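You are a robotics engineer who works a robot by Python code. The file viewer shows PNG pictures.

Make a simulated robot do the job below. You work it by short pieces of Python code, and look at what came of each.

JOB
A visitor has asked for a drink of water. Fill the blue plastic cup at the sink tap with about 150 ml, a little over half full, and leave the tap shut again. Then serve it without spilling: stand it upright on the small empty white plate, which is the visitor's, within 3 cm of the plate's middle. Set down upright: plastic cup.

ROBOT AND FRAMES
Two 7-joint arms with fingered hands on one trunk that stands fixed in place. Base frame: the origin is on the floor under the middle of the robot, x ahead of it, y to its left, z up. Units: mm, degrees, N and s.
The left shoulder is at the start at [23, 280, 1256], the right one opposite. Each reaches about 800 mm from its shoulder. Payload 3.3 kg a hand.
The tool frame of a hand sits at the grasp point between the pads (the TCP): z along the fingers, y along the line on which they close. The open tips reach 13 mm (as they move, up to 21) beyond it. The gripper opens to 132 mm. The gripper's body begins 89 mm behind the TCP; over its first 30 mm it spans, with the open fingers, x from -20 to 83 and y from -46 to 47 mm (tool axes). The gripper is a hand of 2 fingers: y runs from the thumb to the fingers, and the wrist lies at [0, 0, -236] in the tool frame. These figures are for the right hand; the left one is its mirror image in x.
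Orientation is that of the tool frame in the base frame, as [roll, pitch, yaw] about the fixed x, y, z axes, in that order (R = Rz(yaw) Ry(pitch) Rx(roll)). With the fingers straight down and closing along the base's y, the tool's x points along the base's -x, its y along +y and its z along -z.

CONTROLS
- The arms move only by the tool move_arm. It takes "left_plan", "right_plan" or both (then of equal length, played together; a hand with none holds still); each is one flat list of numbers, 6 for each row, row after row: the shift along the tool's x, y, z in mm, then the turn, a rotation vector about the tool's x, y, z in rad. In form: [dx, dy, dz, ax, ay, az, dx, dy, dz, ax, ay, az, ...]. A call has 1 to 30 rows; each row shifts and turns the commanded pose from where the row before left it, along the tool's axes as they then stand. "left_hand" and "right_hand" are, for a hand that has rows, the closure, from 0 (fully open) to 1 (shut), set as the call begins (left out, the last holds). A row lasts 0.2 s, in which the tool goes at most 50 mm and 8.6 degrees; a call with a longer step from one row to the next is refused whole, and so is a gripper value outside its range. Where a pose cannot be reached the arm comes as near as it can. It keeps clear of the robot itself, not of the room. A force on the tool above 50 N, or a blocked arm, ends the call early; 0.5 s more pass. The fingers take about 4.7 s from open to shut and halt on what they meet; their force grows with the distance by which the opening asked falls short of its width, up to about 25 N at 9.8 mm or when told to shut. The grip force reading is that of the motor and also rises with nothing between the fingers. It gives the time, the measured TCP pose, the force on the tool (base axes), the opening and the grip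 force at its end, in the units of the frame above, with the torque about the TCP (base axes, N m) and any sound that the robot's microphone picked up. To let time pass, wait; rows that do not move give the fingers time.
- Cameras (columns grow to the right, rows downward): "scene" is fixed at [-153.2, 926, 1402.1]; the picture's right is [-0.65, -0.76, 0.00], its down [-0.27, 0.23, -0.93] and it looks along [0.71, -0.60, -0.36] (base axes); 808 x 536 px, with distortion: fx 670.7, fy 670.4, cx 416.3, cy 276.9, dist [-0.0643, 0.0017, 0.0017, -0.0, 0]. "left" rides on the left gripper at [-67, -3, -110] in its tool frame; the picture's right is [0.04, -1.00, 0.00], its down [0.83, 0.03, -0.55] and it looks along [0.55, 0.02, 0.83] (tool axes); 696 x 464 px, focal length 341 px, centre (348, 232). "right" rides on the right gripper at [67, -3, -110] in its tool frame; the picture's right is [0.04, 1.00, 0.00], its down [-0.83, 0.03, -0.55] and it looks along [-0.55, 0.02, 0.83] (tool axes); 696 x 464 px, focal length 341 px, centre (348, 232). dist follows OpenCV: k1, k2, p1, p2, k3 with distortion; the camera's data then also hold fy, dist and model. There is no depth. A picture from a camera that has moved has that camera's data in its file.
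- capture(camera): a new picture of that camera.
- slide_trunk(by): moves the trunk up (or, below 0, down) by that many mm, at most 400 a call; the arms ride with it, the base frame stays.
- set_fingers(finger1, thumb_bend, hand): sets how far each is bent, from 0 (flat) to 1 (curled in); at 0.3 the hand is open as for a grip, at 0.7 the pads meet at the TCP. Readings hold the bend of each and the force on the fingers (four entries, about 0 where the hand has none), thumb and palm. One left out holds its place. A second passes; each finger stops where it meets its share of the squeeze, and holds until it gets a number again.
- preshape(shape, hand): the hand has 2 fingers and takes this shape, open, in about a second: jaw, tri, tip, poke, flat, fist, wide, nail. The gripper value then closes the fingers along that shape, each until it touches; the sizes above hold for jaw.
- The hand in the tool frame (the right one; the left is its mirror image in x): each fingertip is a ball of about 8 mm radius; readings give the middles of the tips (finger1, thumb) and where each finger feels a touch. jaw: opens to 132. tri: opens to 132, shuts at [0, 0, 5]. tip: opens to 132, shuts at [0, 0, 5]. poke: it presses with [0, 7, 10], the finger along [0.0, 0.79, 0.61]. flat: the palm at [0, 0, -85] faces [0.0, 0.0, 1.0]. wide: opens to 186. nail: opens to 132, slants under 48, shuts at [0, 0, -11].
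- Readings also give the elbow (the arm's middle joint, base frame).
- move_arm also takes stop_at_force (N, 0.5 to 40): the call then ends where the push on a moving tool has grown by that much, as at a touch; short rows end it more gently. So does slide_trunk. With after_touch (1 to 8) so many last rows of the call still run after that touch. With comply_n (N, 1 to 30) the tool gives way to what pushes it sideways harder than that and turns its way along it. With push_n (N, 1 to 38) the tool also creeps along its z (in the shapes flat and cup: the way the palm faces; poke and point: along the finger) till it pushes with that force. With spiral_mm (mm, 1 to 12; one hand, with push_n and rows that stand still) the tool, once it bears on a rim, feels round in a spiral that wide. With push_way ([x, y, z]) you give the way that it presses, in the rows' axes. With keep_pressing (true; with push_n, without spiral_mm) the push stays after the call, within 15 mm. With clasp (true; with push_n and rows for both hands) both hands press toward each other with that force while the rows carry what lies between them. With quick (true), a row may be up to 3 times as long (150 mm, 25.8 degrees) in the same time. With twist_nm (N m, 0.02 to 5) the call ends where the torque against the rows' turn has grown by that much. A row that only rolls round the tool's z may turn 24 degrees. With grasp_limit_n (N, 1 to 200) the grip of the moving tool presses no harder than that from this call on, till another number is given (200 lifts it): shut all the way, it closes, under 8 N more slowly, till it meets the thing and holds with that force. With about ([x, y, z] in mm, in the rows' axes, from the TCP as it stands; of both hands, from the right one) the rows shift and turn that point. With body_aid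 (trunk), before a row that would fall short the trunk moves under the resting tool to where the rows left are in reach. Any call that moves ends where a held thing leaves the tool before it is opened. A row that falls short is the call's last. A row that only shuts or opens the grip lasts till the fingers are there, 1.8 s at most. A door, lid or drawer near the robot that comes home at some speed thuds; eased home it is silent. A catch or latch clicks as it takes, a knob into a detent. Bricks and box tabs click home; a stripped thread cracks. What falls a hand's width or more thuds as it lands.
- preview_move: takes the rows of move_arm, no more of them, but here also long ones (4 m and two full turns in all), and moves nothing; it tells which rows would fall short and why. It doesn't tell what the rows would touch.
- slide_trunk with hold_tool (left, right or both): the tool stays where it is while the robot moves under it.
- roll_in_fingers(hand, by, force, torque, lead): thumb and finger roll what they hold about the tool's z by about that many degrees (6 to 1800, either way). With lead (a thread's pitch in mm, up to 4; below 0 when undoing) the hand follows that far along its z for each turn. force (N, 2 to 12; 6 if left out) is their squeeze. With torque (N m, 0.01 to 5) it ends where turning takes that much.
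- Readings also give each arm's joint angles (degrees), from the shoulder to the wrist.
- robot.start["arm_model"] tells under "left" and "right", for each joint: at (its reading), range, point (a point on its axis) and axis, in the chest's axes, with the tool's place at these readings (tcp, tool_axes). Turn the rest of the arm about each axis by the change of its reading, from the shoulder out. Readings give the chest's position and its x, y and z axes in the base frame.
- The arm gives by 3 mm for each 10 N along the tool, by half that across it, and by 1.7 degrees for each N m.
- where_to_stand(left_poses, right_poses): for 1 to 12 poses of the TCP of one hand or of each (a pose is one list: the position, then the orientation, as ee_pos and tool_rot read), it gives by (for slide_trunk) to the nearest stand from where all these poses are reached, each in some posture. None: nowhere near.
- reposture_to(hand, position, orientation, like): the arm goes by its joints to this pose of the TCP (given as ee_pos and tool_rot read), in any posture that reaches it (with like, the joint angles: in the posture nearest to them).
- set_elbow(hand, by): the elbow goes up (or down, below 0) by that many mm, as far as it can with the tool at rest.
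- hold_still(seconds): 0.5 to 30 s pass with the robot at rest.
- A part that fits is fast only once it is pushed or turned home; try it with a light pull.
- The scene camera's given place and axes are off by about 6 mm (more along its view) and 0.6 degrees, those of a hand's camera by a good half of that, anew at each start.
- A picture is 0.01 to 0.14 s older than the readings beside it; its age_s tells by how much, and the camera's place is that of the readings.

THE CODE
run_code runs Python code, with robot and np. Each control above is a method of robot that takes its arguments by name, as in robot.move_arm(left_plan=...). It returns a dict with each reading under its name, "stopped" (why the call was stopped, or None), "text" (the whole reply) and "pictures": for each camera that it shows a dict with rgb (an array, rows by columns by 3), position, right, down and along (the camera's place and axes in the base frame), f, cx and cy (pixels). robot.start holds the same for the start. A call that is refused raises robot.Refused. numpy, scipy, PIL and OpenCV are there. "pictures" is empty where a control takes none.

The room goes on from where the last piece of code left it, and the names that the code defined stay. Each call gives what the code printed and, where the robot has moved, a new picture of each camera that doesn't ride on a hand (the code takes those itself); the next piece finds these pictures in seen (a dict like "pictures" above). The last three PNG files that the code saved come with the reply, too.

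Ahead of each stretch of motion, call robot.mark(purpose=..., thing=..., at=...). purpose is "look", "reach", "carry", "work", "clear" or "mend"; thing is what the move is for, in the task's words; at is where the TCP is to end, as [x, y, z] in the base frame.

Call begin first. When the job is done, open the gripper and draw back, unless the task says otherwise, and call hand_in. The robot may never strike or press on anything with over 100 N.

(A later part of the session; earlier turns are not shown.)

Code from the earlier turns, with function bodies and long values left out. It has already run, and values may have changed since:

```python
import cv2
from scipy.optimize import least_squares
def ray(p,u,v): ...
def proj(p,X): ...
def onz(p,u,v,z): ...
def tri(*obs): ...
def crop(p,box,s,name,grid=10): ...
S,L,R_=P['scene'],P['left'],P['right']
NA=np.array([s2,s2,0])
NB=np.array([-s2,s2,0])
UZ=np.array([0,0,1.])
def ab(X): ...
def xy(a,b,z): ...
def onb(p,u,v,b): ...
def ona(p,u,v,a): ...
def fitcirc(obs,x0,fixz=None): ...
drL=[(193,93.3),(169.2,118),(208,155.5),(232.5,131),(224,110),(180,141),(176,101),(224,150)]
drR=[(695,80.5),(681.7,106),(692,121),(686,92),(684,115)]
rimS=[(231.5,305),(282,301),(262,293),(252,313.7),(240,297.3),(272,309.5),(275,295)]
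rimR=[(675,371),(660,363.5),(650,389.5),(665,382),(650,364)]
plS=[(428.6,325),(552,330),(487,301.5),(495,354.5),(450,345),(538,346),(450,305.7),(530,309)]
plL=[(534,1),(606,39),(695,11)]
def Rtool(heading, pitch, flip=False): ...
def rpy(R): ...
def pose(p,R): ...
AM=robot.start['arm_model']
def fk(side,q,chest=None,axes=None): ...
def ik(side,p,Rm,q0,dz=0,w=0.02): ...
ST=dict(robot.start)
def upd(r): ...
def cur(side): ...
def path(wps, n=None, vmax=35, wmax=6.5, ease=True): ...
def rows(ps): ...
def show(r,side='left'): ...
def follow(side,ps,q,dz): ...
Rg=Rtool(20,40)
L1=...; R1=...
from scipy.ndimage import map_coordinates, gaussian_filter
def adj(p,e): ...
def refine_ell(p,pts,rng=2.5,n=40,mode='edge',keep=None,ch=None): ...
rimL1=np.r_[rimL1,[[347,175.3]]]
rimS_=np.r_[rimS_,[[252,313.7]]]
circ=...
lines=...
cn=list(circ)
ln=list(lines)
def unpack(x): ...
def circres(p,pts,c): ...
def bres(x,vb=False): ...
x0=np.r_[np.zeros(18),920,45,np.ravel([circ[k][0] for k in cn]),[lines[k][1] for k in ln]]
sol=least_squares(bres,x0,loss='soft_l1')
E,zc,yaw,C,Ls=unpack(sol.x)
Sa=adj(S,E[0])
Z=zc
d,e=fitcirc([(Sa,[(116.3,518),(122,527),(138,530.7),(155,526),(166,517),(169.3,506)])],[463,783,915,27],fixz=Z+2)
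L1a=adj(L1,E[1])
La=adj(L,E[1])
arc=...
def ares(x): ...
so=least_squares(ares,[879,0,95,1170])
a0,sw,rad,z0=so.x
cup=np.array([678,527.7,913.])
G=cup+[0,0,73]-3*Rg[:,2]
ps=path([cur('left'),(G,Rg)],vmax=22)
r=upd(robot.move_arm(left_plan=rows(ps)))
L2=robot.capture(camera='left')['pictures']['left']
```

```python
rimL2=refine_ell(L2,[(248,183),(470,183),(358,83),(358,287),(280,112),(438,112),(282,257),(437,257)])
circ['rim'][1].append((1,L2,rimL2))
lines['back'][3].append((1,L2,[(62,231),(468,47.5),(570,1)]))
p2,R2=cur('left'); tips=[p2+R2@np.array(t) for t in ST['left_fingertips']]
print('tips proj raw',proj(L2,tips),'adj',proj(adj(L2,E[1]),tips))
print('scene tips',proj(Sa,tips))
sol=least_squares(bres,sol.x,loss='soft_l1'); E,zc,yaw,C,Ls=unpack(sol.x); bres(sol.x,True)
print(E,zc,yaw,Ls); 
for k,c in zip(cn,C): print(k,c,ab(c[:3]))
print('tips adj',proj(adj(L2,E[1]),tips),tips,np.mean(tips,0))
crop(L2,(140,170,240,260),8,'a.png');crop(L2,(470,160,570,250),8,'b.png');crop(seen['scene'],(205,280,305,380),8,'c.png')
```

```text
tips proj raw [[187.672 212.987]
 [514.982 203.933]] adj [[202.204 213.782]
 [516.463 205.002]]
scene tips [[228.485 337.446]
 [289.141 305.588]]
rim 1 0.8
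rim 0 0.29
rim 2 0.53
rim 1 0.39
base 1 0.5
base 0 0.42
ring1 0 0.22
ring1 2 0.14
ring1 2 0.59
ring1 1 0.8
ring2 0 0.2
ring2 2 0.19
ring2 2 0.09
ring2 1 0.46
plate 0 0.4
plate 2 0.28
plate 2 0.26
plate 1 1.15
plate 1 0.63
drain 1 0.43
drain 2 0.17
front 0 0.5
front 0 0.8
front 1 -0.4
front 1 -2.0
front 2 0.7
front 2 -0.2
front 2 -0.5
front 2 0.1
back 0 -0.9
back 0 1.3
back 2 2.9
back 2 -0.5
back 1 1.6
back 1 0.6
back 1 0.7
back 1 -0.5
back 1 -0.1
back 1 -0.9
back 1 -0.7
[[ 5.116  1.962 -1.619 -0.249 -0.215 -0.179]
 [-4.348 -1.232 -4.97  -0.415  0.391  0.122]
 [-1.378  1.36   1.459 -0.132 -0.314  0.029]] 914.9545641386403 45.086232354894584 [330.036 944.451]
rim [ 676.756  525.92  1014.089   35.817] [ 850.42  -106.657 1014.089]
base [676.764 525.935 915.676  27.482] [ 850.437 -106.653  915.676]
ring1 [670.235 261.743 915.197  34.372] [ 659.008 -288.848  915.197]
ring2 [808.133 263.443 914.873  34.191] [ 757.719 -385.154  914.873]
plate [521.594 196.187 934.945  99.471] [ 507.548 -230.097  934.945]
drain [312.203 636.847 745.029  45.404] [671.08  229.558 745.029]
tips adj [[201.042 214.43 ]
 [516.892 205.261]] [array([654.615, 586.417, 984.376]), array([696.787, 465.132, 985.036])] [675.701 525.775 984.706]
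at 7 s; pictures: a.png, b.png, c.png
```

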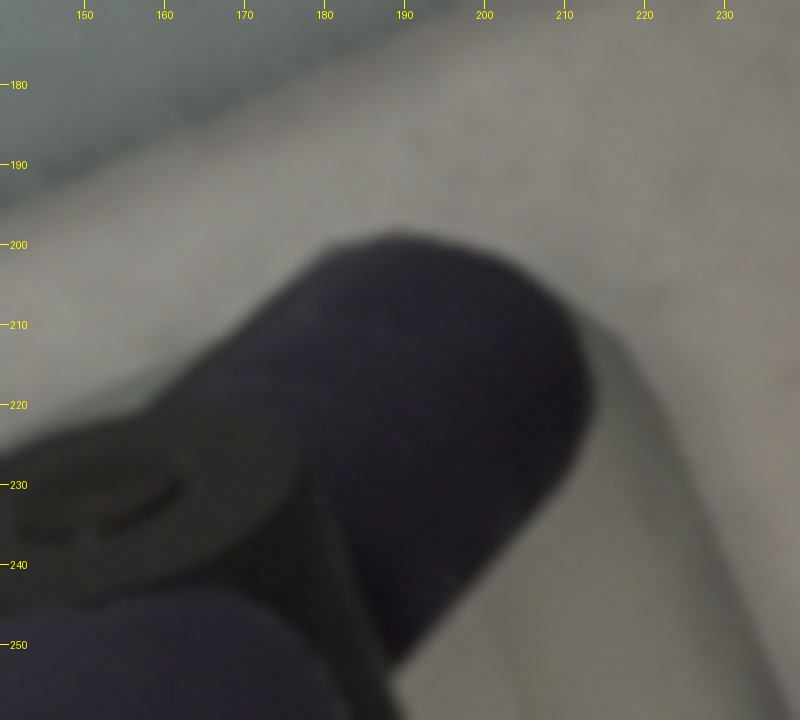

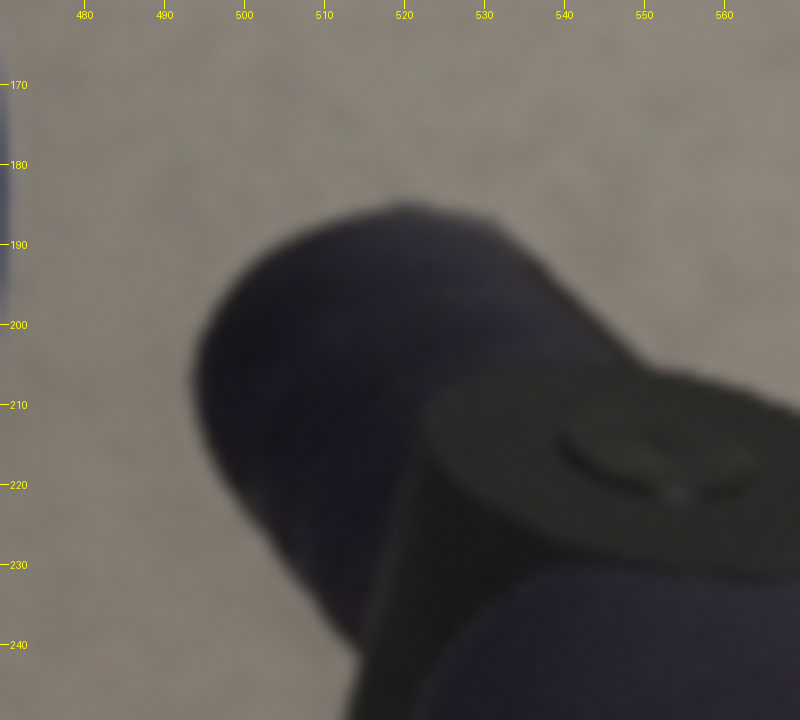

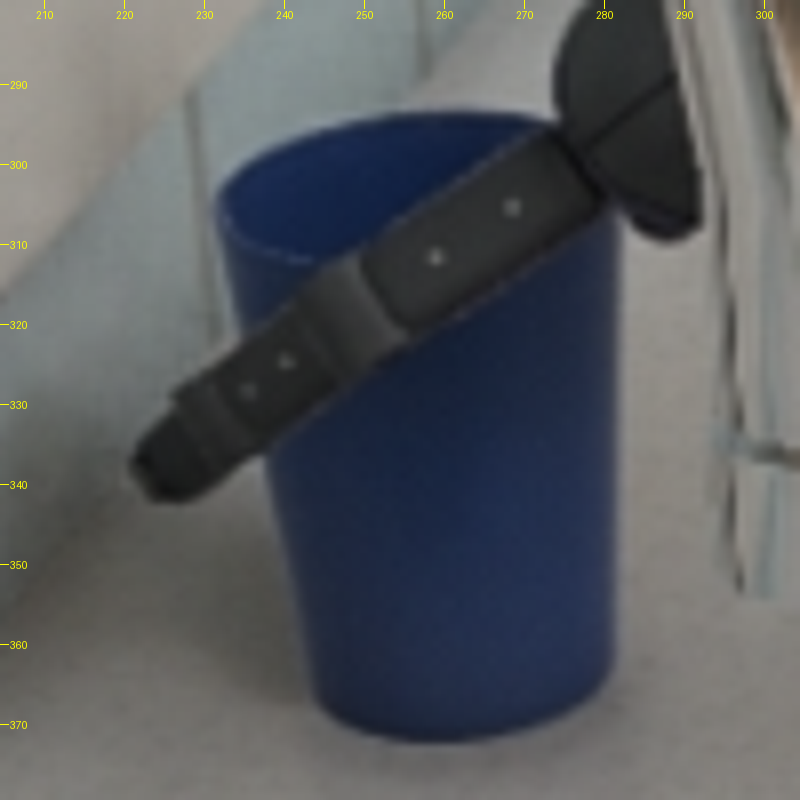

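```python
p,Rc=cur('left'); hv=np.array([np.cos(np.radians(20)),np.sin(np.radians(20)),0])
G=p+3.5*hv-1.5*Rg[:,1]
robot.mark(purpose='reach',thing='blue plastic cup',at=[float(v) for v in G])
ps=path([(p,Rc),(G,Rc)],n=2,ease=False)
r=upd(robot.move_arm(left_plan=rows(ps)+[0.]*6*10,left_hand=1.0,grasp_limit_n=10)); show(r)
L3=robot.capture(camera='left')['pictures']['left']; crop(L3,(0,0,696,464),2,'a.png',50)
```

```text
t 9.9 stopped None
left {'ee_pos': [676.3, 525.2, 989.6], 'tool_rot': [-179.9, 49.9, -160.4], 'ft_force': [0.2, -0.3, -0.1], 'mean force': [0.04, 0.04, 0.19], 'torque': [0.0, 0.03, 0.02], 'width': 64.7, 'finger_force': 10.0, 'shape': 'jaw', 'bend': [0.53, 0.48], 'finger forces': [8.9, 0.0, 0.0, 0.1, 8.7, 0.1], 'fingertips': [[-0.8, 37.1, 5.0], [-0.2, -45.3, 4.8]], 'touch': [[-0.2, 30.7, 4.6], [0.0, -38.6, 4.3]], 'joint angles': [110.7, 1.2, 123.3, 58.6, 34.3, -3.8, -50.2], 'elbow': [309.6, 309.8, 1233.5]} ab [ 849.589 -106.844  989.6  ]
{"left joints allow a turn about the tool's z of": [360.0, -240.0], 'trunk travel left (down, up)': [-437.0, 324.0], 'chest position': [12.7, 1.6, 1155.4], 'chest axes': [[0.9991, -0.0001, -0.0413], [0.0, 1.0, -0.002], [0.0413, 0.002, 0.9991]]}
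at 10 s; pictures: scene, a.png
```

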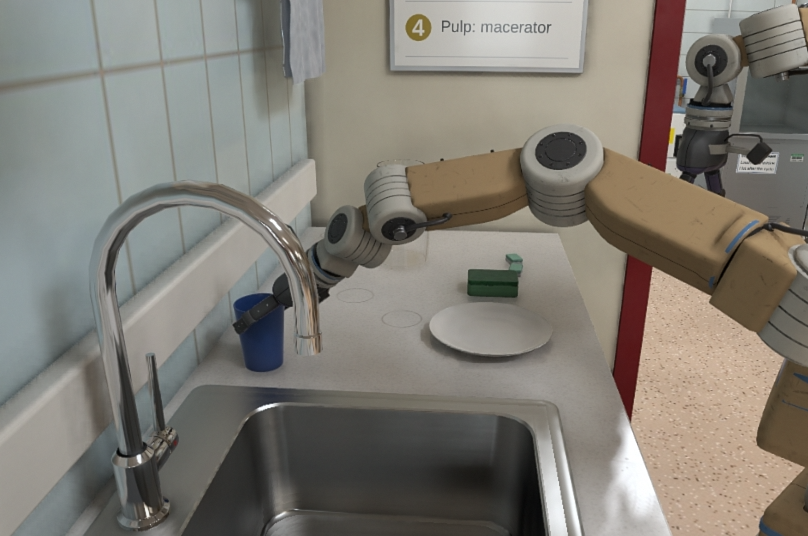

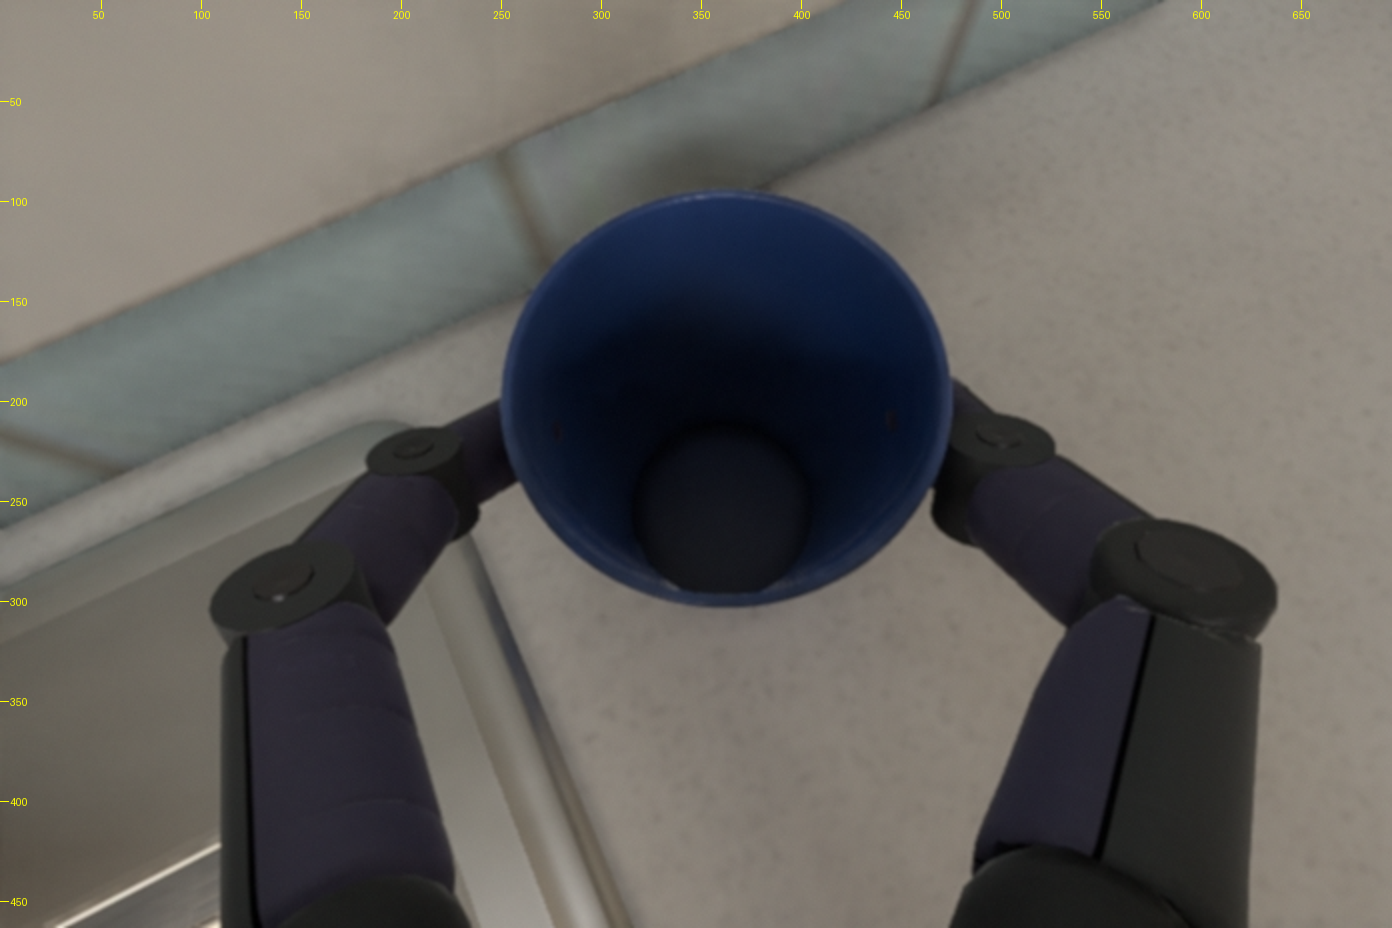

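```python
def ik(side,p,Rm,q0,dz=0,w=0.02):
    rg=np.array(AM[side]['range']); ch=np.array(ST['chest position'])+[0,0,dz]; ax=ST['chest axes']
    q0=np.clip(q0,rg[:,0]+.01,rg[:,1]-.01)
    def res(q):
        a,b,_=fk(side,q,ch,ax); return np.r_[a-p,300*cv2.Rodrigues(Rm.T@b)[0].ravel(),w*(q-q0)]
    r=least_squares(res,q0,bounds=(rg[:,0],rg[:,1]),max_nfev=60)
    return r.x,np.linalg.norm(r.fun[:6]),fk(side,r.x,ch,ax)[2]
# add fingertips to the calibration
extra=[(1,L2,tips[0],(192.5,218.5),2.5),(1,L2,tips[1],(515.5,206),2.5),(0,seen['scene'],tips[0],None,1)]
extra=extra[:2]+[(0,S,tips[0],(226.3,336.8),1.)]
def bres2(x):
    E=x[:18].reshape(3,6)
    return np.r_[bres(x),np.ravel([(proj(adj(p,E[ci]),X)[0]-uv)/sg for ci,p,X,uv,sg in extra])]
sol=least_squares(bres2,sol.x,loss='soft_l1'); E,zc,yaw,C,Ls=unpack(sol.x)
print(E,zc,yaw,Ls,bres2(sol.x)[-6:]); 
for k,c in zip(cn,C): print(k,c,ab(c[:3]))
Sa=adj(S,E[0]);Z=zc
d,e=fitcirc([(Sa,[(116.3,518),(122,527),(138,530.7),(155,526),(166,517),(169.3,506)])],[463,783,915,27],fixz=Z+2);tb=ab([d[0],d[1],Z+2]);print('tap base',tb,'outlet',ab(onb(Sa,308,349.5,tb[1])))
off=np.array([0,-4,4.5]); p,Rc=cur('left'); g0=p+Rc@off; hgrip=g0[2]-Z; print(g0,hgrip)
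def cw(a,b,zb,h): 
    Rm=Rtool(h,40); return (xy(a,b,zb+hgrip)-Rm@off,Rm)
ga=ab(g0)
wps=[(p,Rc),cw(ga[0]-15,ga[1]+8,Z+35,21),cw(745,30,Z+45,30),cw(700,100,Z-5,40),cw(688,165,810,50),cw(688,230,768,55)]
ps=path(wps,vmax=32);print(len(ps))
o=follow('left',ps,np.array(ST['left_joint angles']),0)
for (q,e,pts),(pp,Rm) in list(zip(o,ps))[::2]+[(o[-1],ps[-1])]: print(np.round(q),round(e,1),'elb',np.round(ab(pts[3])),'j5',np.round(ab(pts[4])),'wr',np.round(ab(pts[5])),'cam',np.round(ab(pp+Rm@[-67,-3,-110])),'tcp',np.round(ab(pp)))
print(robot.preview_move(left_plan=rows(ps+[cw(688,230,735,55)]))['text'])
```

```text
[[ 5.124  3.114 -1.845 -0.219 -0.192 -0.162]
 [-2.841 -1.995 -3.574 -0.399  0.423  0.182]
 [-2.799  0.524  1.772 -0.162 -0.377  0.092]] 913.3866002707191 45.02666030090477 [329.149 945.196] [ 1.257 -0.834 -0.355  0.346  0.508  1.251]
rim [ 678.479  524.832 1012.644   35.92 ] [ 850.869 -108.645 1012.644]
base [678.488 524.847 914.013  27.434] [ 850.886 -108.641  914.013]
ring1 [671.759 260.138 913.591  34.451] [ 658.951 -291.06   913.591]
ring2 [809.949 261.66  913.325  34.279] [ 757.742 -387.698  913.325]
plate [522.397 194.659 933.428  99.849] [ 507.036 -231.746  933.428]
drain [312.829 634.018 745.16   45.232] [669.522 227.115 745.16 ]
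tap base [877.156 231.419 915.387] outlet [ 686.244  231.419 1119.062]
[680.882 522.577 986.706] 73.31934463907601
21
[110.   2. 123.  56.  34.  -3. -50.] 0.0 elb [ 443.    4. 1228.] j5 [ 638.   -9. 1190.] wr [ 686.  -29. 1142.] cam [ 811.  -92. 1112.] tcp [ 850. -107.  990.]
[112.  -0. 120.  60.  38.  -3. -48.] 0.0 elb [ 431.   -4. 1244.] j5 [ 628.   -9. 1214.] wr [ 677.  -28. 1166.] cam [ 803.  -89. 1136.] tcp [ 841. -104. 1014.]
[116.  -6. 116.  73.  40.  -8. -50.] 0.0 elb [ 407.  -19. 1263.] j5 [ 604.    1. 1231.] wr [ 651.  -12. 1181.] cam [ 780.  -67. 1151.] tcp [ 819.  -80. 1029.]
[119. -11. 112.  91.  45. -15. -56.] 0.0 elb [ 384.  -30. 1279.] j5 [ 570.   33. 1241.] wr [ 613.   29. 1185.] cam [ 745.  -19. 1155.] tcp [ 785.  -30. 1033.]
[120. -14. 105. 106.  53. -22. -63.] 0.0 elb [ 373.  -36. 1283.] j5 [ 538.   72. 1247.] wr [ 575.   74. 1186.] cam [ 709.   33. 1157.] tcp [ 749.   25. 1035.]
[118. -15. 102. 118.  55. -27. -67.] 0.0 elb [ 369.  -42. 1276.] j5 [ 509.   95. 1234.] wr [ 540.  102. 1171.] cam [ 677.   74. 1141.] tcp [ 718.   69. 1019.]
[113. -14. 103. 126.  53. -35. -66.] 0.0 elb [ 378.  -48. 1252.] j5 [ 493.  107. 1198.] wr [ 515.  122. 1132.] cam [ 654.  108. 1102.] tcp [695. 108. 980.]
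[104. -13. 107. 126.  47. -44. -57.] 0.0 elb [ 392.  -52. 1207.] j5 [ 493.  110. 1147.] wr [ 506.  137. 1082.] cam [ 646.  135. 1053.] tcp [687. 138. 931.]
[ 95. -11. 111. 124.  36. -49. -42.] 0.0 elb [ 402.  -50. 1160.] j5 [ 495.  114. 1092.] wr [ 504.  155. 1035.] cam [ 643.  165. 1005.] tcp [684. 172. 883.]
[ 89.  -6. 114. 121.  30. -53. -35.] 0.0 elb [ 421.  -31. 1129.] j5 [ 500.  138. 1058.] wr [ 504.  186. 1006.] cam [643. 204. 976.] tcp [683. 213. 854.]
[ 87.  -3. 114. 119.  29. -55. -33.] 0.0 elb [ 431.  -20. 1118.] j5 [ 503.  152. 1047.] wr [506. 202. 996.] cam [644. 223. 966.] tcp [684. 233. 844.]
[ 87.  -3. 114. 119.  29. -55. -33.] 0.0 elb [ 431.  -20. 1118.] j5 [ 503.  152. 1047.] wr [506. 202. 996.] cam [644. 223. 966.] tcp [684. 233. 844.]
every row is in reach
left fingertips at the last pose, as now bent (base frame): [[291.0, 671.0, 807.0], [358.0, 625.0, 807.0]]
at 10 s; pictures: scene
```

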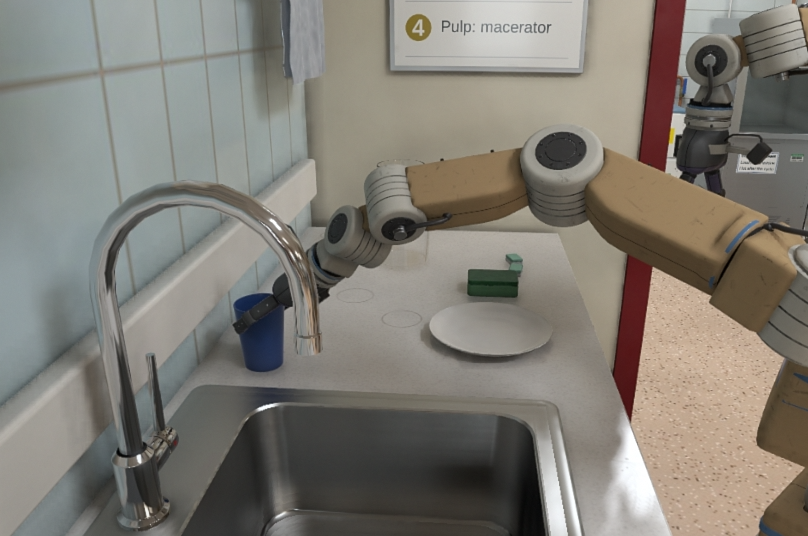

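```python
wps[-1]=cw(686,230,770,55)
ps=path(wps,vmax=28)
robot.mark(purpose='carry',thing='blue plastic cup',at=[float(v) for v in cw(686,230,744,55)[0]])
r=upd(robot.move_arm(left_plan=rows(ps)+[0.]*6*6)); show(r)
F_empty=r['left_mean force']
L4=robot.capture(camera='left')['pictures']['left']; crop(L4,(0,0,696,464),2,'a.png',50)
```

```text
t 15.6 stopped None
left {'ee_pos': [315.8, 646.4, 845.7], 'tool_rot': [-180.0, 50.0, -124.6], 'ft_force': [-0.8, -0.2, -0.5], 'mean force': [-0.07, 0.16, -0.26], 'torque': [0.01, 0.01, 0.01], 'width': 64.5, 'finger_force': 10.5, 'shape': 'jaw', 'bend': [0.53, 0.48], 'finger forces': [9.3, 0.0, 0.0, 0.0, 9.5, 0.1], 'fingertips': [[-0.8, 37.1, 5.0], [-0.2, -45.3, 4.8]], 'touch': [[0.4, 30.6, 4.5], [-0.3, -38.6, 4.3]], 'joint angles': [96.4, 1.9, 122.9, 121.9, 23.2, -54.6, -41.9], 'elbow': [320.0, 313.5, 1159.1]} ab [680.378 233.77  845.7  ]
{"left joints allow a turn about the tool's z of": [360.0, -240.0], 'trunk travel left (down, up)': [-437.0, 324.0], 'chest position': [11.0, 2.5, 1154.8], 'chest axes': [[0.9992, -0.0001, -0.0409], [0.0, 1.0, -0.0021], [0.0409, 0.0021, 0.9992]]}
at 16 s; pictures: scene, a.png
```

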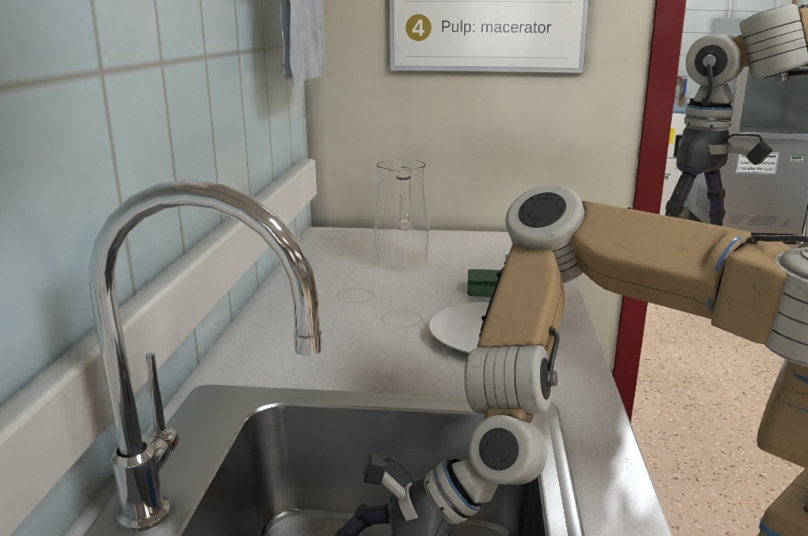

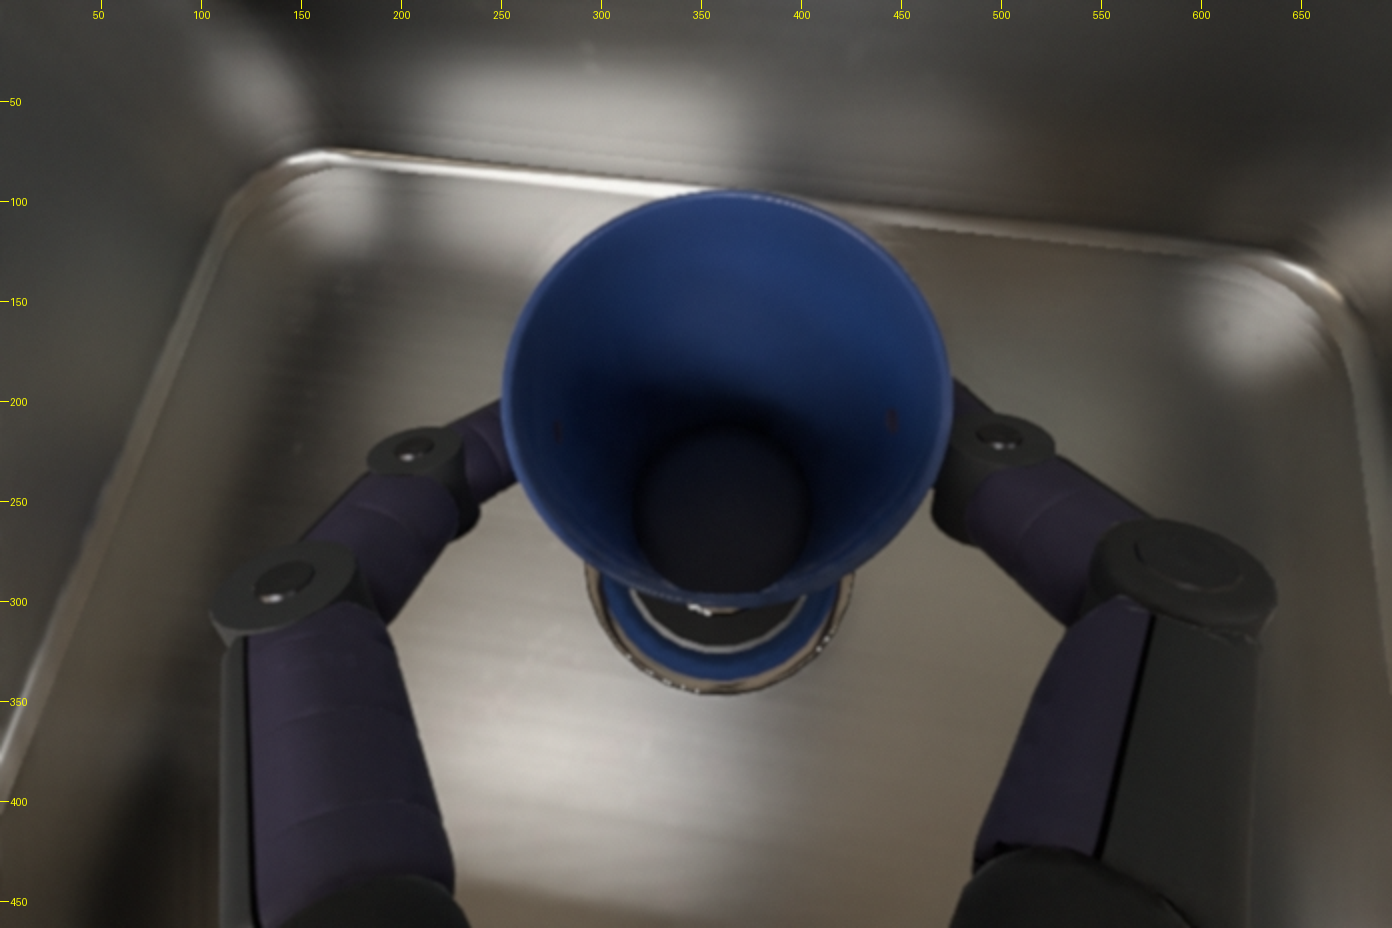

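```python
circ['drain'][1].append((1,L4,[(291,284),(300,314),(325,338),(360,347),(395,337),(418,313),(426,286)]))
sol=least_squares(bres2,sol.x,loss='soft_l1'); E,zc,yaw,C,Ls=unpack(sol.x); print(zc,C[-1],ab(C[-1][:3]))
zf=C[-1][2]
p,Rc=cur('left'); bottom=(p+Rc@off)[2]-hgrip; print('cup bottom',bottom)
dn=bottom-zf+8
ps=path([(p,Rc),(p-[0,0,dn],Rc)],n=int(np.ceil(dn/2.5)),ease=False)
r=upd(robot.move_arm(left_plan=rows(ps),stop_at_force=2.0)); show(r)
p,Rc=cur('left');print('cup bottom',(p+Rc@off)[2]-hgrip)
L5=robot.capture(camera='left')['pictures']['left']; crop(L5,(0,0,696,464),2,'a.png',50)
```

```text
915.2700257785917 [313.029 639.153 743.588  45.472] [673.294 230.604 743.588]
cup bottom 769.4881111173346
t 18.7 stopped stopped in row 13 (left hand): the force on the tool changed by as much as was asked; the commanded pose now lies on the row's line, as far along as the tool got
left {'ee_pos': [316.6, 645.7, 818.0], 'tool_rot': [-180.0, 50.0, -124.6], 'ft_force': [0.2, 0.2, 0.0], 'torque': [0.02, -0.03, 0.0], 'width': 64.5, 'finger_force': 10.7, 'shape': 'jaw', 'bend': [0.53, 0.48], 'finger forces': [9.5, 0.0, 0.0, 0.0, 9.3, 0.1], 'fingertips': [[-0.8, 37.1, 5.0], [-0.2, -45.3, 4.8]], 'touch': [[-0.6, 31.1, 3.9], [-0.4, -39.7, 3.9]], 'joint angles': [92.2, 1.9, 127.9, 118.4, 12.9, -55.3, -32.3], 'elbow': [318.9, 313.3, 1137.5]} ab [680.449 232.709 818.   ]
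{"left joints allow a turn about the tool's z of": [360.0, -230.0], 'trunk travel left (down, up)': [-437.0, 324.0], 'chest position': [10.9, 2.3, 1154.8], 'chest axes': [[0.9992, -0.0001, -0.0408], [0.0, 1.0, -0.0019], [0.0408, 0.0019, 0.9992]], 'stopped in row 13 (left hand)': "the force on the tool changed by as much as was asked; the commanded pose now lies on the row's line, as far along as the tool got"}
cup bottom 741.7881111173346
at 19 s; pictures: scene, a.png
```

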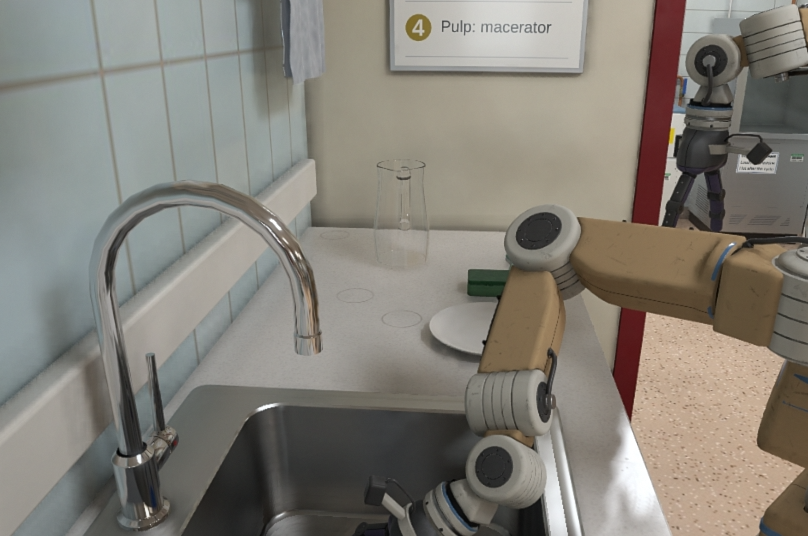

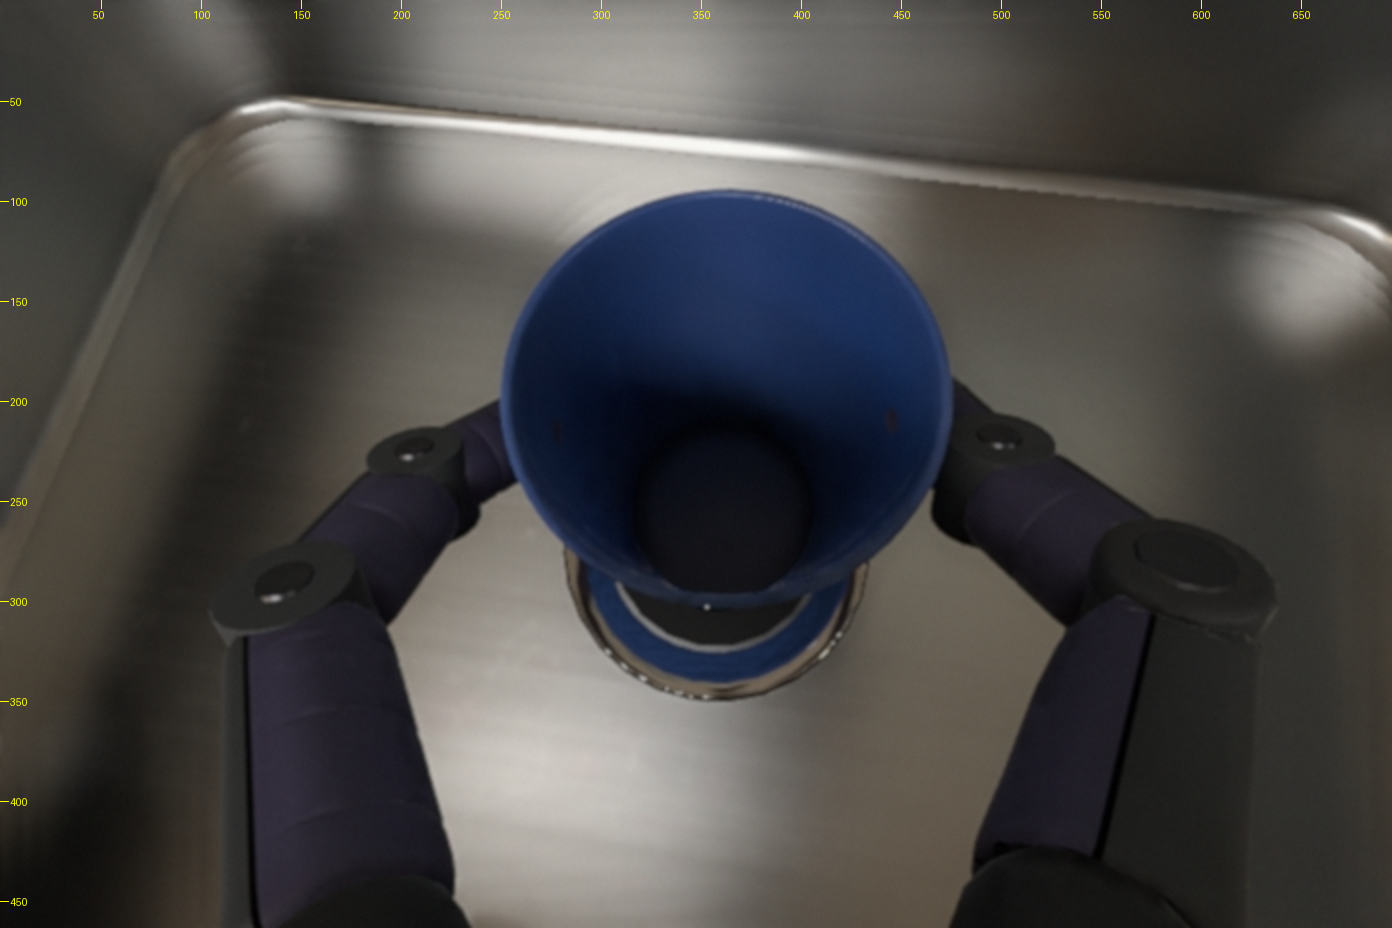

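```python
SINKP=cur('left'); cupS=SINKP[0]+SINKP[1]@off; print('cup in sink',cupS,ab(cupS))
Sa=adj(S,E[0])
for n,q in dict(levtop=(149.7,354),levbase=(159,432),hub=(163,442)).items(): print(n,ab(ona(Sa,*q,878)))
Rlv=Rtool(65,25); LV=xy(878,165,1052)
wps=[SINKP,(xy(668,228,885),Rtool(55,40)),(xy(690,138,965),Rtool(59,36)),(xy(755,120,1062),Rtool(63,29)),(LV-80*Rlv[:,2],Rlv)]
ps=path(wps,vmax=28);print(len(ps))
pv=robot.preview_move(left_plan=rows(ps+[(LV,Rlv)]))['text'];print(pv)
robot.mark(purpose='clear',thing='blue plastic cup',at=[float(v) for v in SINKP[0]])
r=upd(robot.move_arm(left_plan=[0.]*6,left_hand=0.22)); show(r)
L6=robot.capture(camera='left')['pictures']['left']; crop(L6,(0,0,696,464),2,'a.png',50)
if 'every row is in reach' in pv and r['left_width']>90:
    robot.mark(purpose='reach',thing='sink tap lever',at=[float(v) for v in LV])
    wps[0]=cur('left'); ps=path(wps,vmax=28)
    r=upd(robot.move_arm(left_plan=rows(ps[:7]))); show(r)
    L6b=robot.capture(camera='left')['pictures']['left']
    if r['stopped'] is None:
        r=upd(robot.move_arm(left_plan=rows(ps[6:]),left_hand=0.64)); show(r)
    L7=robot.capture(camera='left')['pictures']['left']; crop(L6b,(0,0,696,464),2,'b.png',50); crop(L7,(0,0,696,464),2,'c.png',50)
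```

```text
cup in sink [321.85  646.266 815.107] [684.561 229.397 815.107]
levtop [ 878.     162.554 1069.986]
levbase [878.    170.16  977.166]
hub [878.    165.346 960.677]
18
every row is in reach
left fingertips at the last pose, as now bent (base frame): [[473.0, 756.0, 1051.0], [547.0, 722.0, 1051.0]]
t 20.4 stopped None
left {'ee_pos': [316.7, 645.8, 817.9], 'tool_rot': [-180.0, 50.0, -124.6], 'ft_force': [0.5, -0.5, 1.5], 'mean force': [-0.08, -0.24, 0.27], 'torque': [-0.01, 0.03, -0.01], 'width': 103.2, 'finger_force': 0.0, 'shape': 'jaw', 'bend': [0.39, 0.39], 'finger forces': [0.0, 0.0, 0.0, 0.1, 0.0, 0.1], 'fingertips': [[0.2, 59.6, 5.0], [0.1, -59.9, 4.9]], 'joint angles': [92.2, 1.8, 127.9, 118.4, 12.9, -55.3, -32.3], 'elbow': [318.9, 313.3, 1137.5]} ab [680.59  232.709 817.9  ]
{"left joints allow a turn about the tool's z of": [360.0, -230.0], 'trunk travel left (down, up)': [-437.0, 324.0], 'chest position': [10.9, 2.5, 1154.8], 'chest axes': [[0.9992, -0.0001, -0.0409], [0.0, 1.0, -0.002], [0.0409, 0.002, 0.9992]]}
t 22.1 stopped None
left {'ee_pos': [332.8, 610.4, 919.6], 'tool_rot': [-179.7, 51.9, -123.3], 'ft_force': [0.3, -0.1, -0.3], 'torque': [0.0, 0.0, 0.01], 'width': 103.3, 'finger_force': 0.1, 'shape': 'jaw', 'bend': [0.39, 0.39], 'finger forces': [0.0, 0.1, 0.1, 0.0, 0.0, 0.0], 'fingertips': [[0.2, 59.6, 5.0], [0.1, -59.9, 4.9]], 'joint angles': [106.7, -10.2, 115.2, 132.0, 30.1, -46.9, -45.3], 'elbow': [313.4, 253.3, 1217.5]} ab [666.943 196.293 919.6  ]
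{"left joints allow a turn about the tool's z of": [130.0, -220.0], 'trunk travel left (down, up)': [-437.0, 324.0], 'chest position': [11.9, 1.7, 1155.9], 'chest axes': [[0.9992, 0.0001, -0.0409], [-0.0002, 1.0, -0.0013], [0.0409, 0.0013, 0.9992]]}
t 25.8 stopped None
left {'ee_pos': [472.6, 672.0, 1087.0], 'tool_rot': [-179.6, 65.0, -114.7], 'ft_force': [-0.2, 0.2, 0.2], 'torque': [-0.01, 0.03, 0.02], 'width': 47.2, 'finger_force': 0.2, 'shape': 'jaw', 'bend': [0.56, 0.55], 'finger forces': [0.0, 0.1, 0.1, 0.0, 0.0, 0.0], 'fingertips': [[0.7, 31.4, 5.0], [0.1, -33.3, 4.8]], 'joint angles': [76.1, -7.0, 47.0, 94.8, 63.6, -24.8, 3.4], 'elbow': [313.9, 264.3, 1094.2]} ab [ 809.354  140.997 1087.   ]
{"left joints allow a turn about the tool's z of": [190.0, -220.0], 'trunk travel left (down, up)': [-437.0, 324.0], 'chest position': [12.0, 3.0, 1154.3], 'chest axes': [[0.9991, -0.0001, -0.0413], [0.0, 1.0, -0.0019], [0.0413, 0.0019, 0.9991]]}
at 26 s; pictures: scene, a.png, b.png, c.png
```

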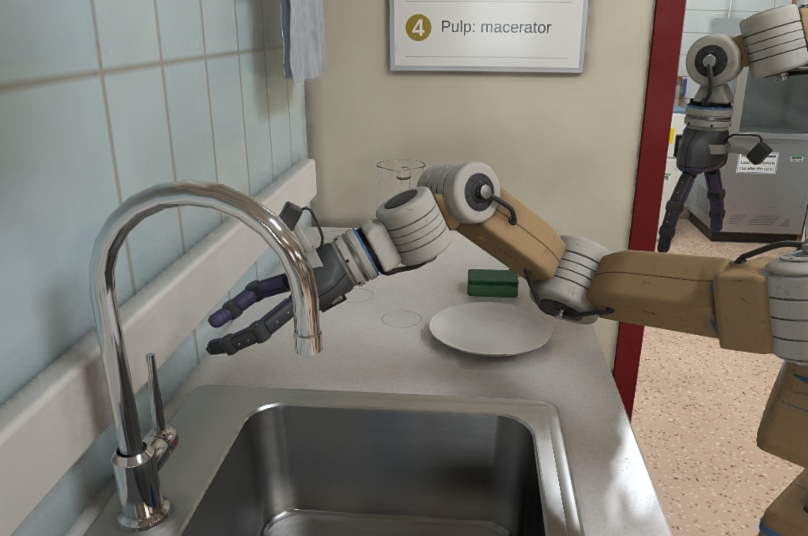

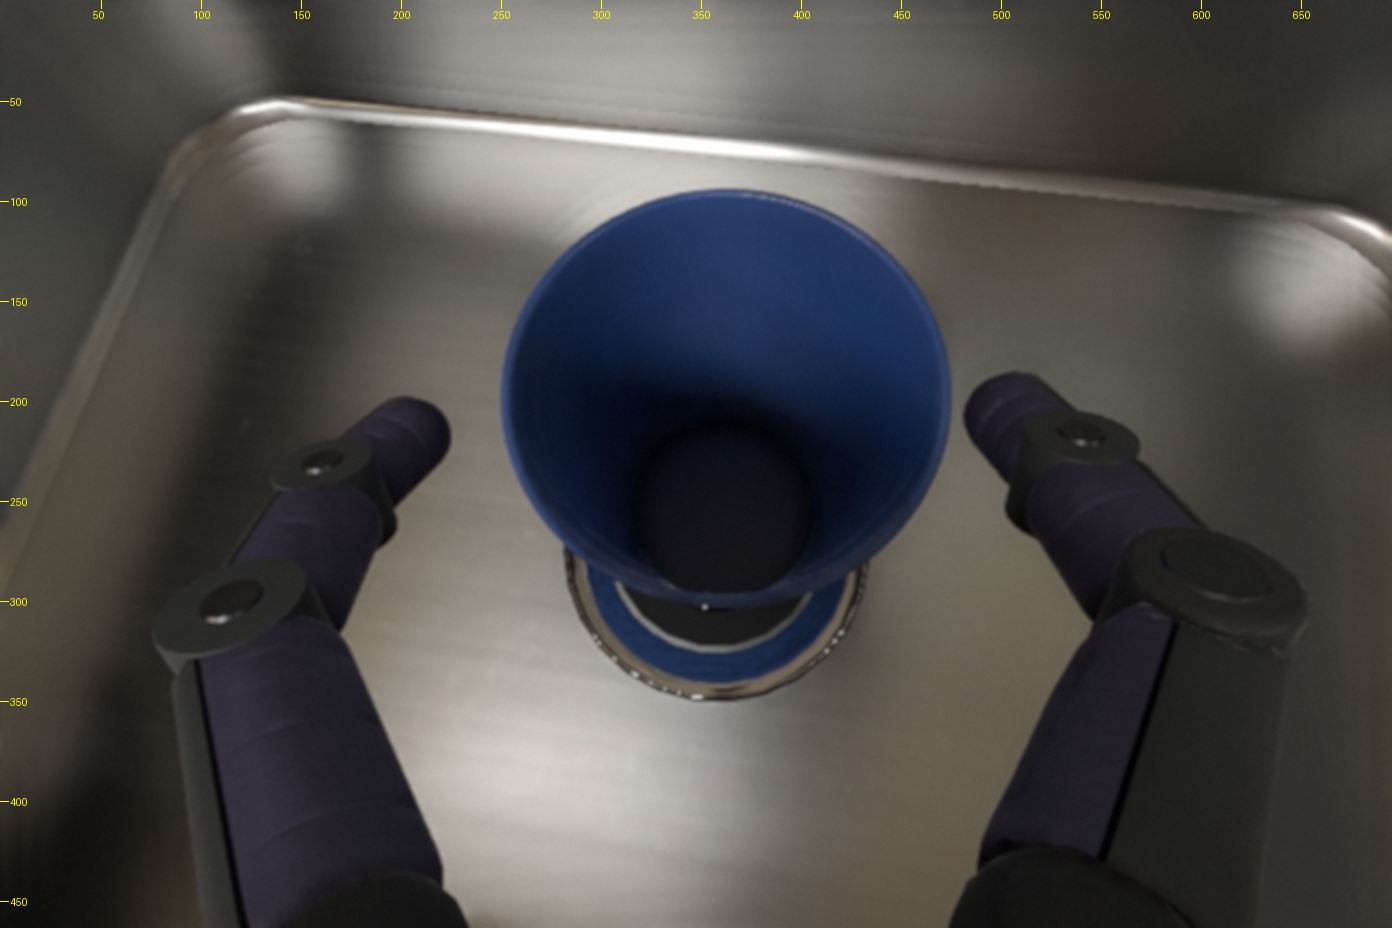

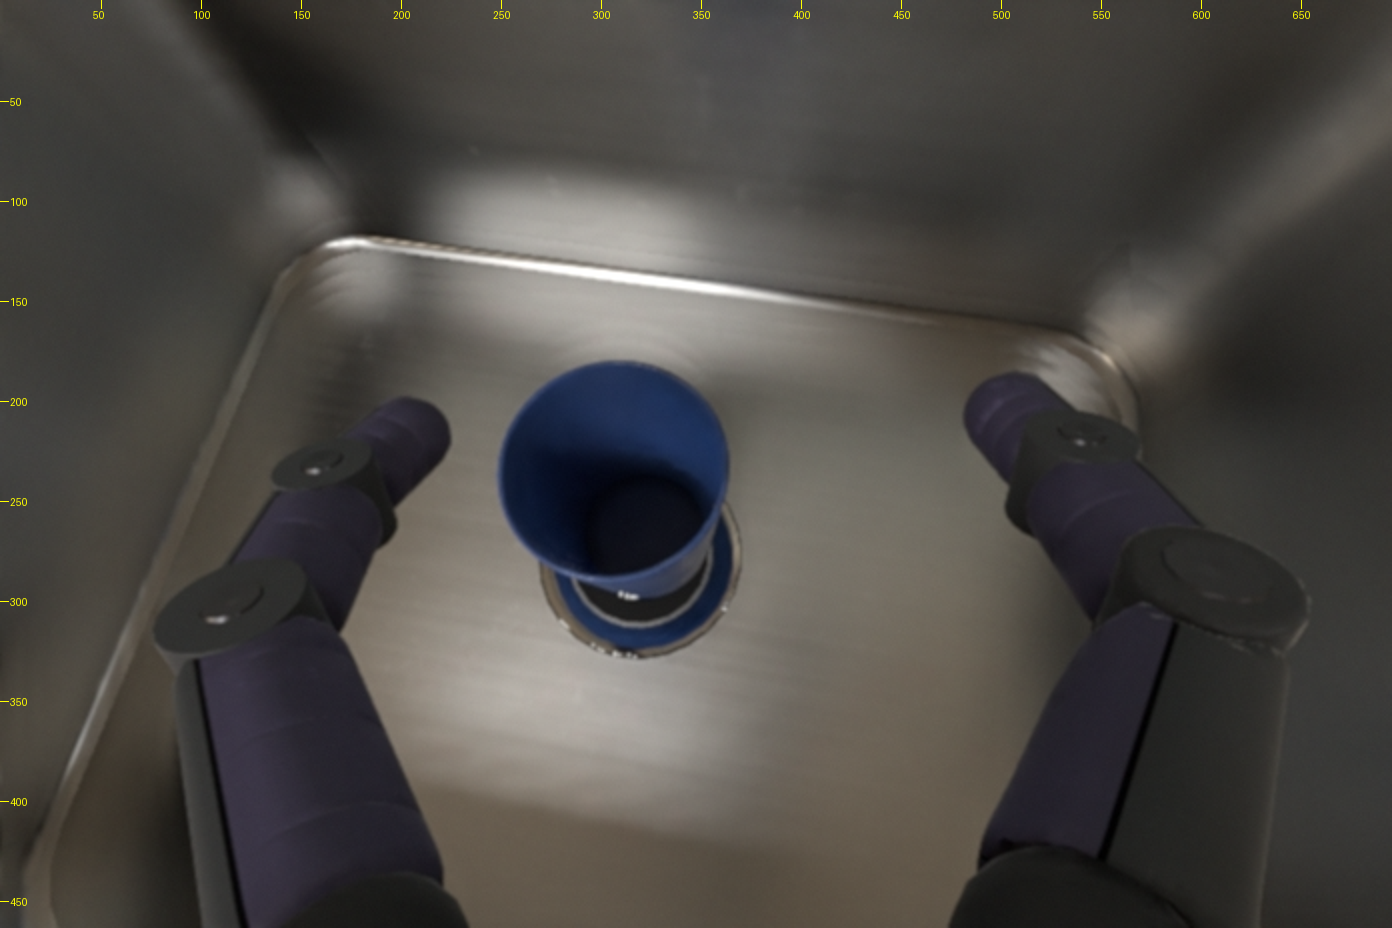

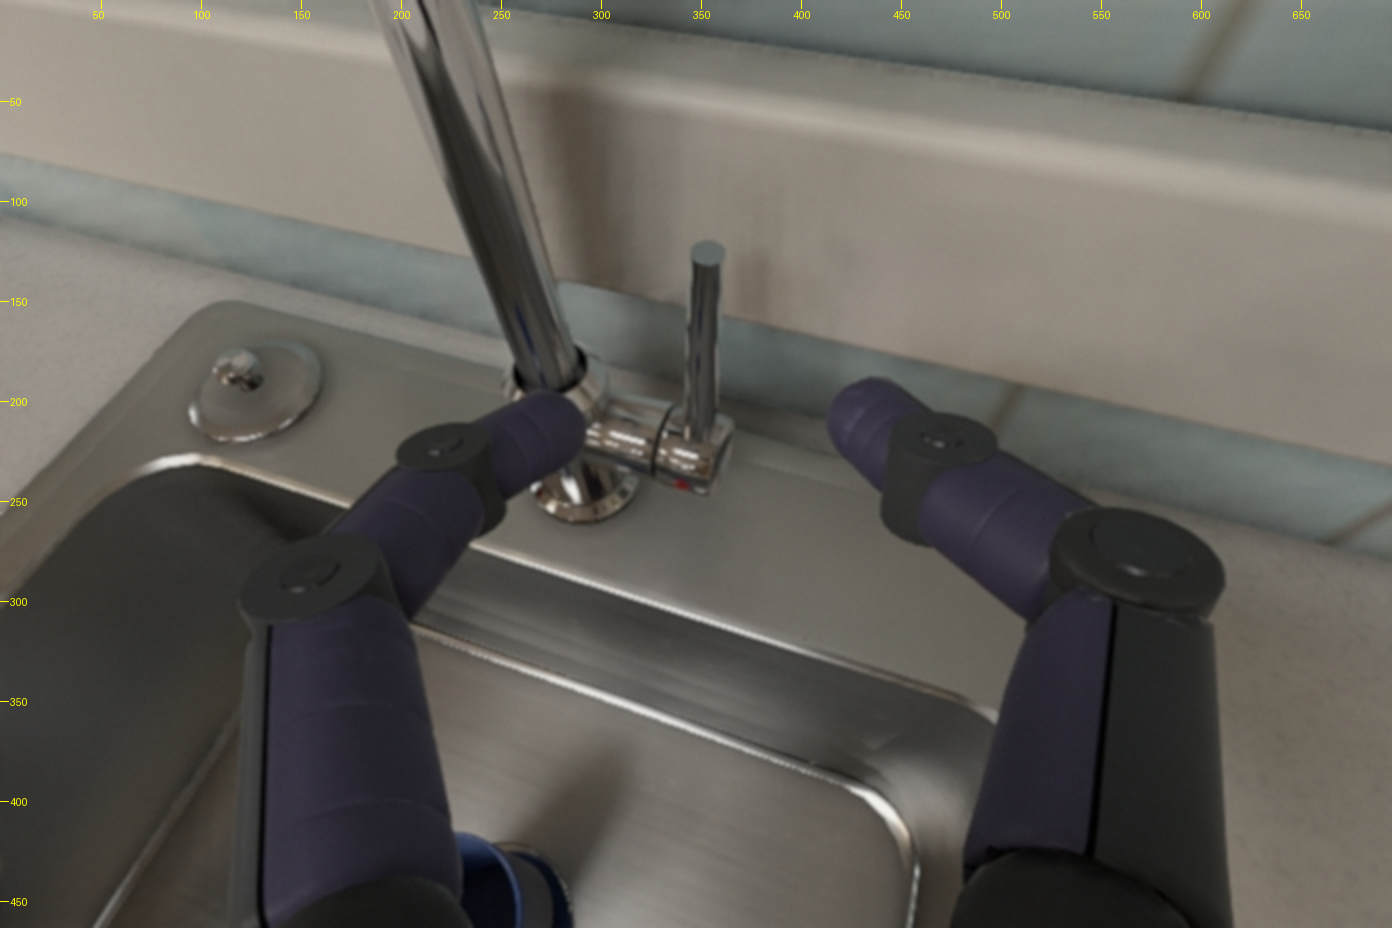

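```python
L7a=adj(L7,E[1])
for n,a_,b_ in [('top',(149.7,354),(353,125.5)),('red',(174.7,442),(340,241.5)),('base',(159.5,432),(350,215))]:
    X,e=tri((Sa,*a_),(L7a,*b_)); print(n,X,ab(X),e)
crop(L7,(240,105,390,270),7,'a.png')
_,_,pts=fk('left',ST['left_joint angles'],ST['chest position'],ST['chest axes']);print(pts)
q,e,pts=ik('left',LV,Rlv,np.array(ST['left_joint angles']));print(q,e);print(pts)
print({k:v for k,v in ST.items() if k.startswith('right')})
```

```text
top [ 503.352  735.917 1070.334] [ 876.296  164.448 1070.334] [0.9, 0.9]
red [486.378 729.504 966.223] [859.758 171.916 966.223] [0.8, 0.8]
base [500.864 740.691 976.895] [877.912 169.584 976.895] [0.2, 0.2]
[[  28.239  215.201 1154.527]
 [  28.238  281.201 1154.505]
 [ 111.508  270.547 1130.485]
 [ 313.665  266.246 1092.247]
 [ 379.71   409.825 1214.911]
 [ 377.961  475.801 1189.391]
 [ 399.201  520.989 1166.31 ]]
[ 76.383   3.441  54.927  73.766  49.294 -22.226  18.03 ] 0.006373582072547221
[[  28.239  215.201 1154.527]
 [  28.238  281.201 1154.505]
 [ 112.101  286.429 1130.758]
 [ 310.958  321.782 1091.335]
 [ 410.227  475.613 1171.988]
 [ 413.659  543.355 1151.827]
 [ 434.707  588.571 1128.629]]
{'right_ee_pos': [279.5, 48.4, 1119.0], 'right_tool_rot': [-179.9, 0.1, -180.0], 'right_ft_force': [-0.1, 0.0, 0.3], 'right_torque': [0.02, -0.01, 0.0], 'right_width': 132.2, 'right_finger_force': 0.0, 'right_shape': 'jaw', 'right_bend': [0.3, 0.3], 'right_finger forces': [0.0, 0.0, 0.1, 0.0, 0.0, 0.0], 'right_fingertips': [[0.0, 73.8, 4.6], [0.0, -73.6, 4.8]], 'right_joint angles': [157.7, -19.1, -110.1, 75.6, -55.8, 69.6, 106.1], 'right_elbow': [146.2, -160.8, 1395.4], 'right_mean force': [-0.15, -0.01, 0.02]}
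at 26 s; pictures: a.png
```

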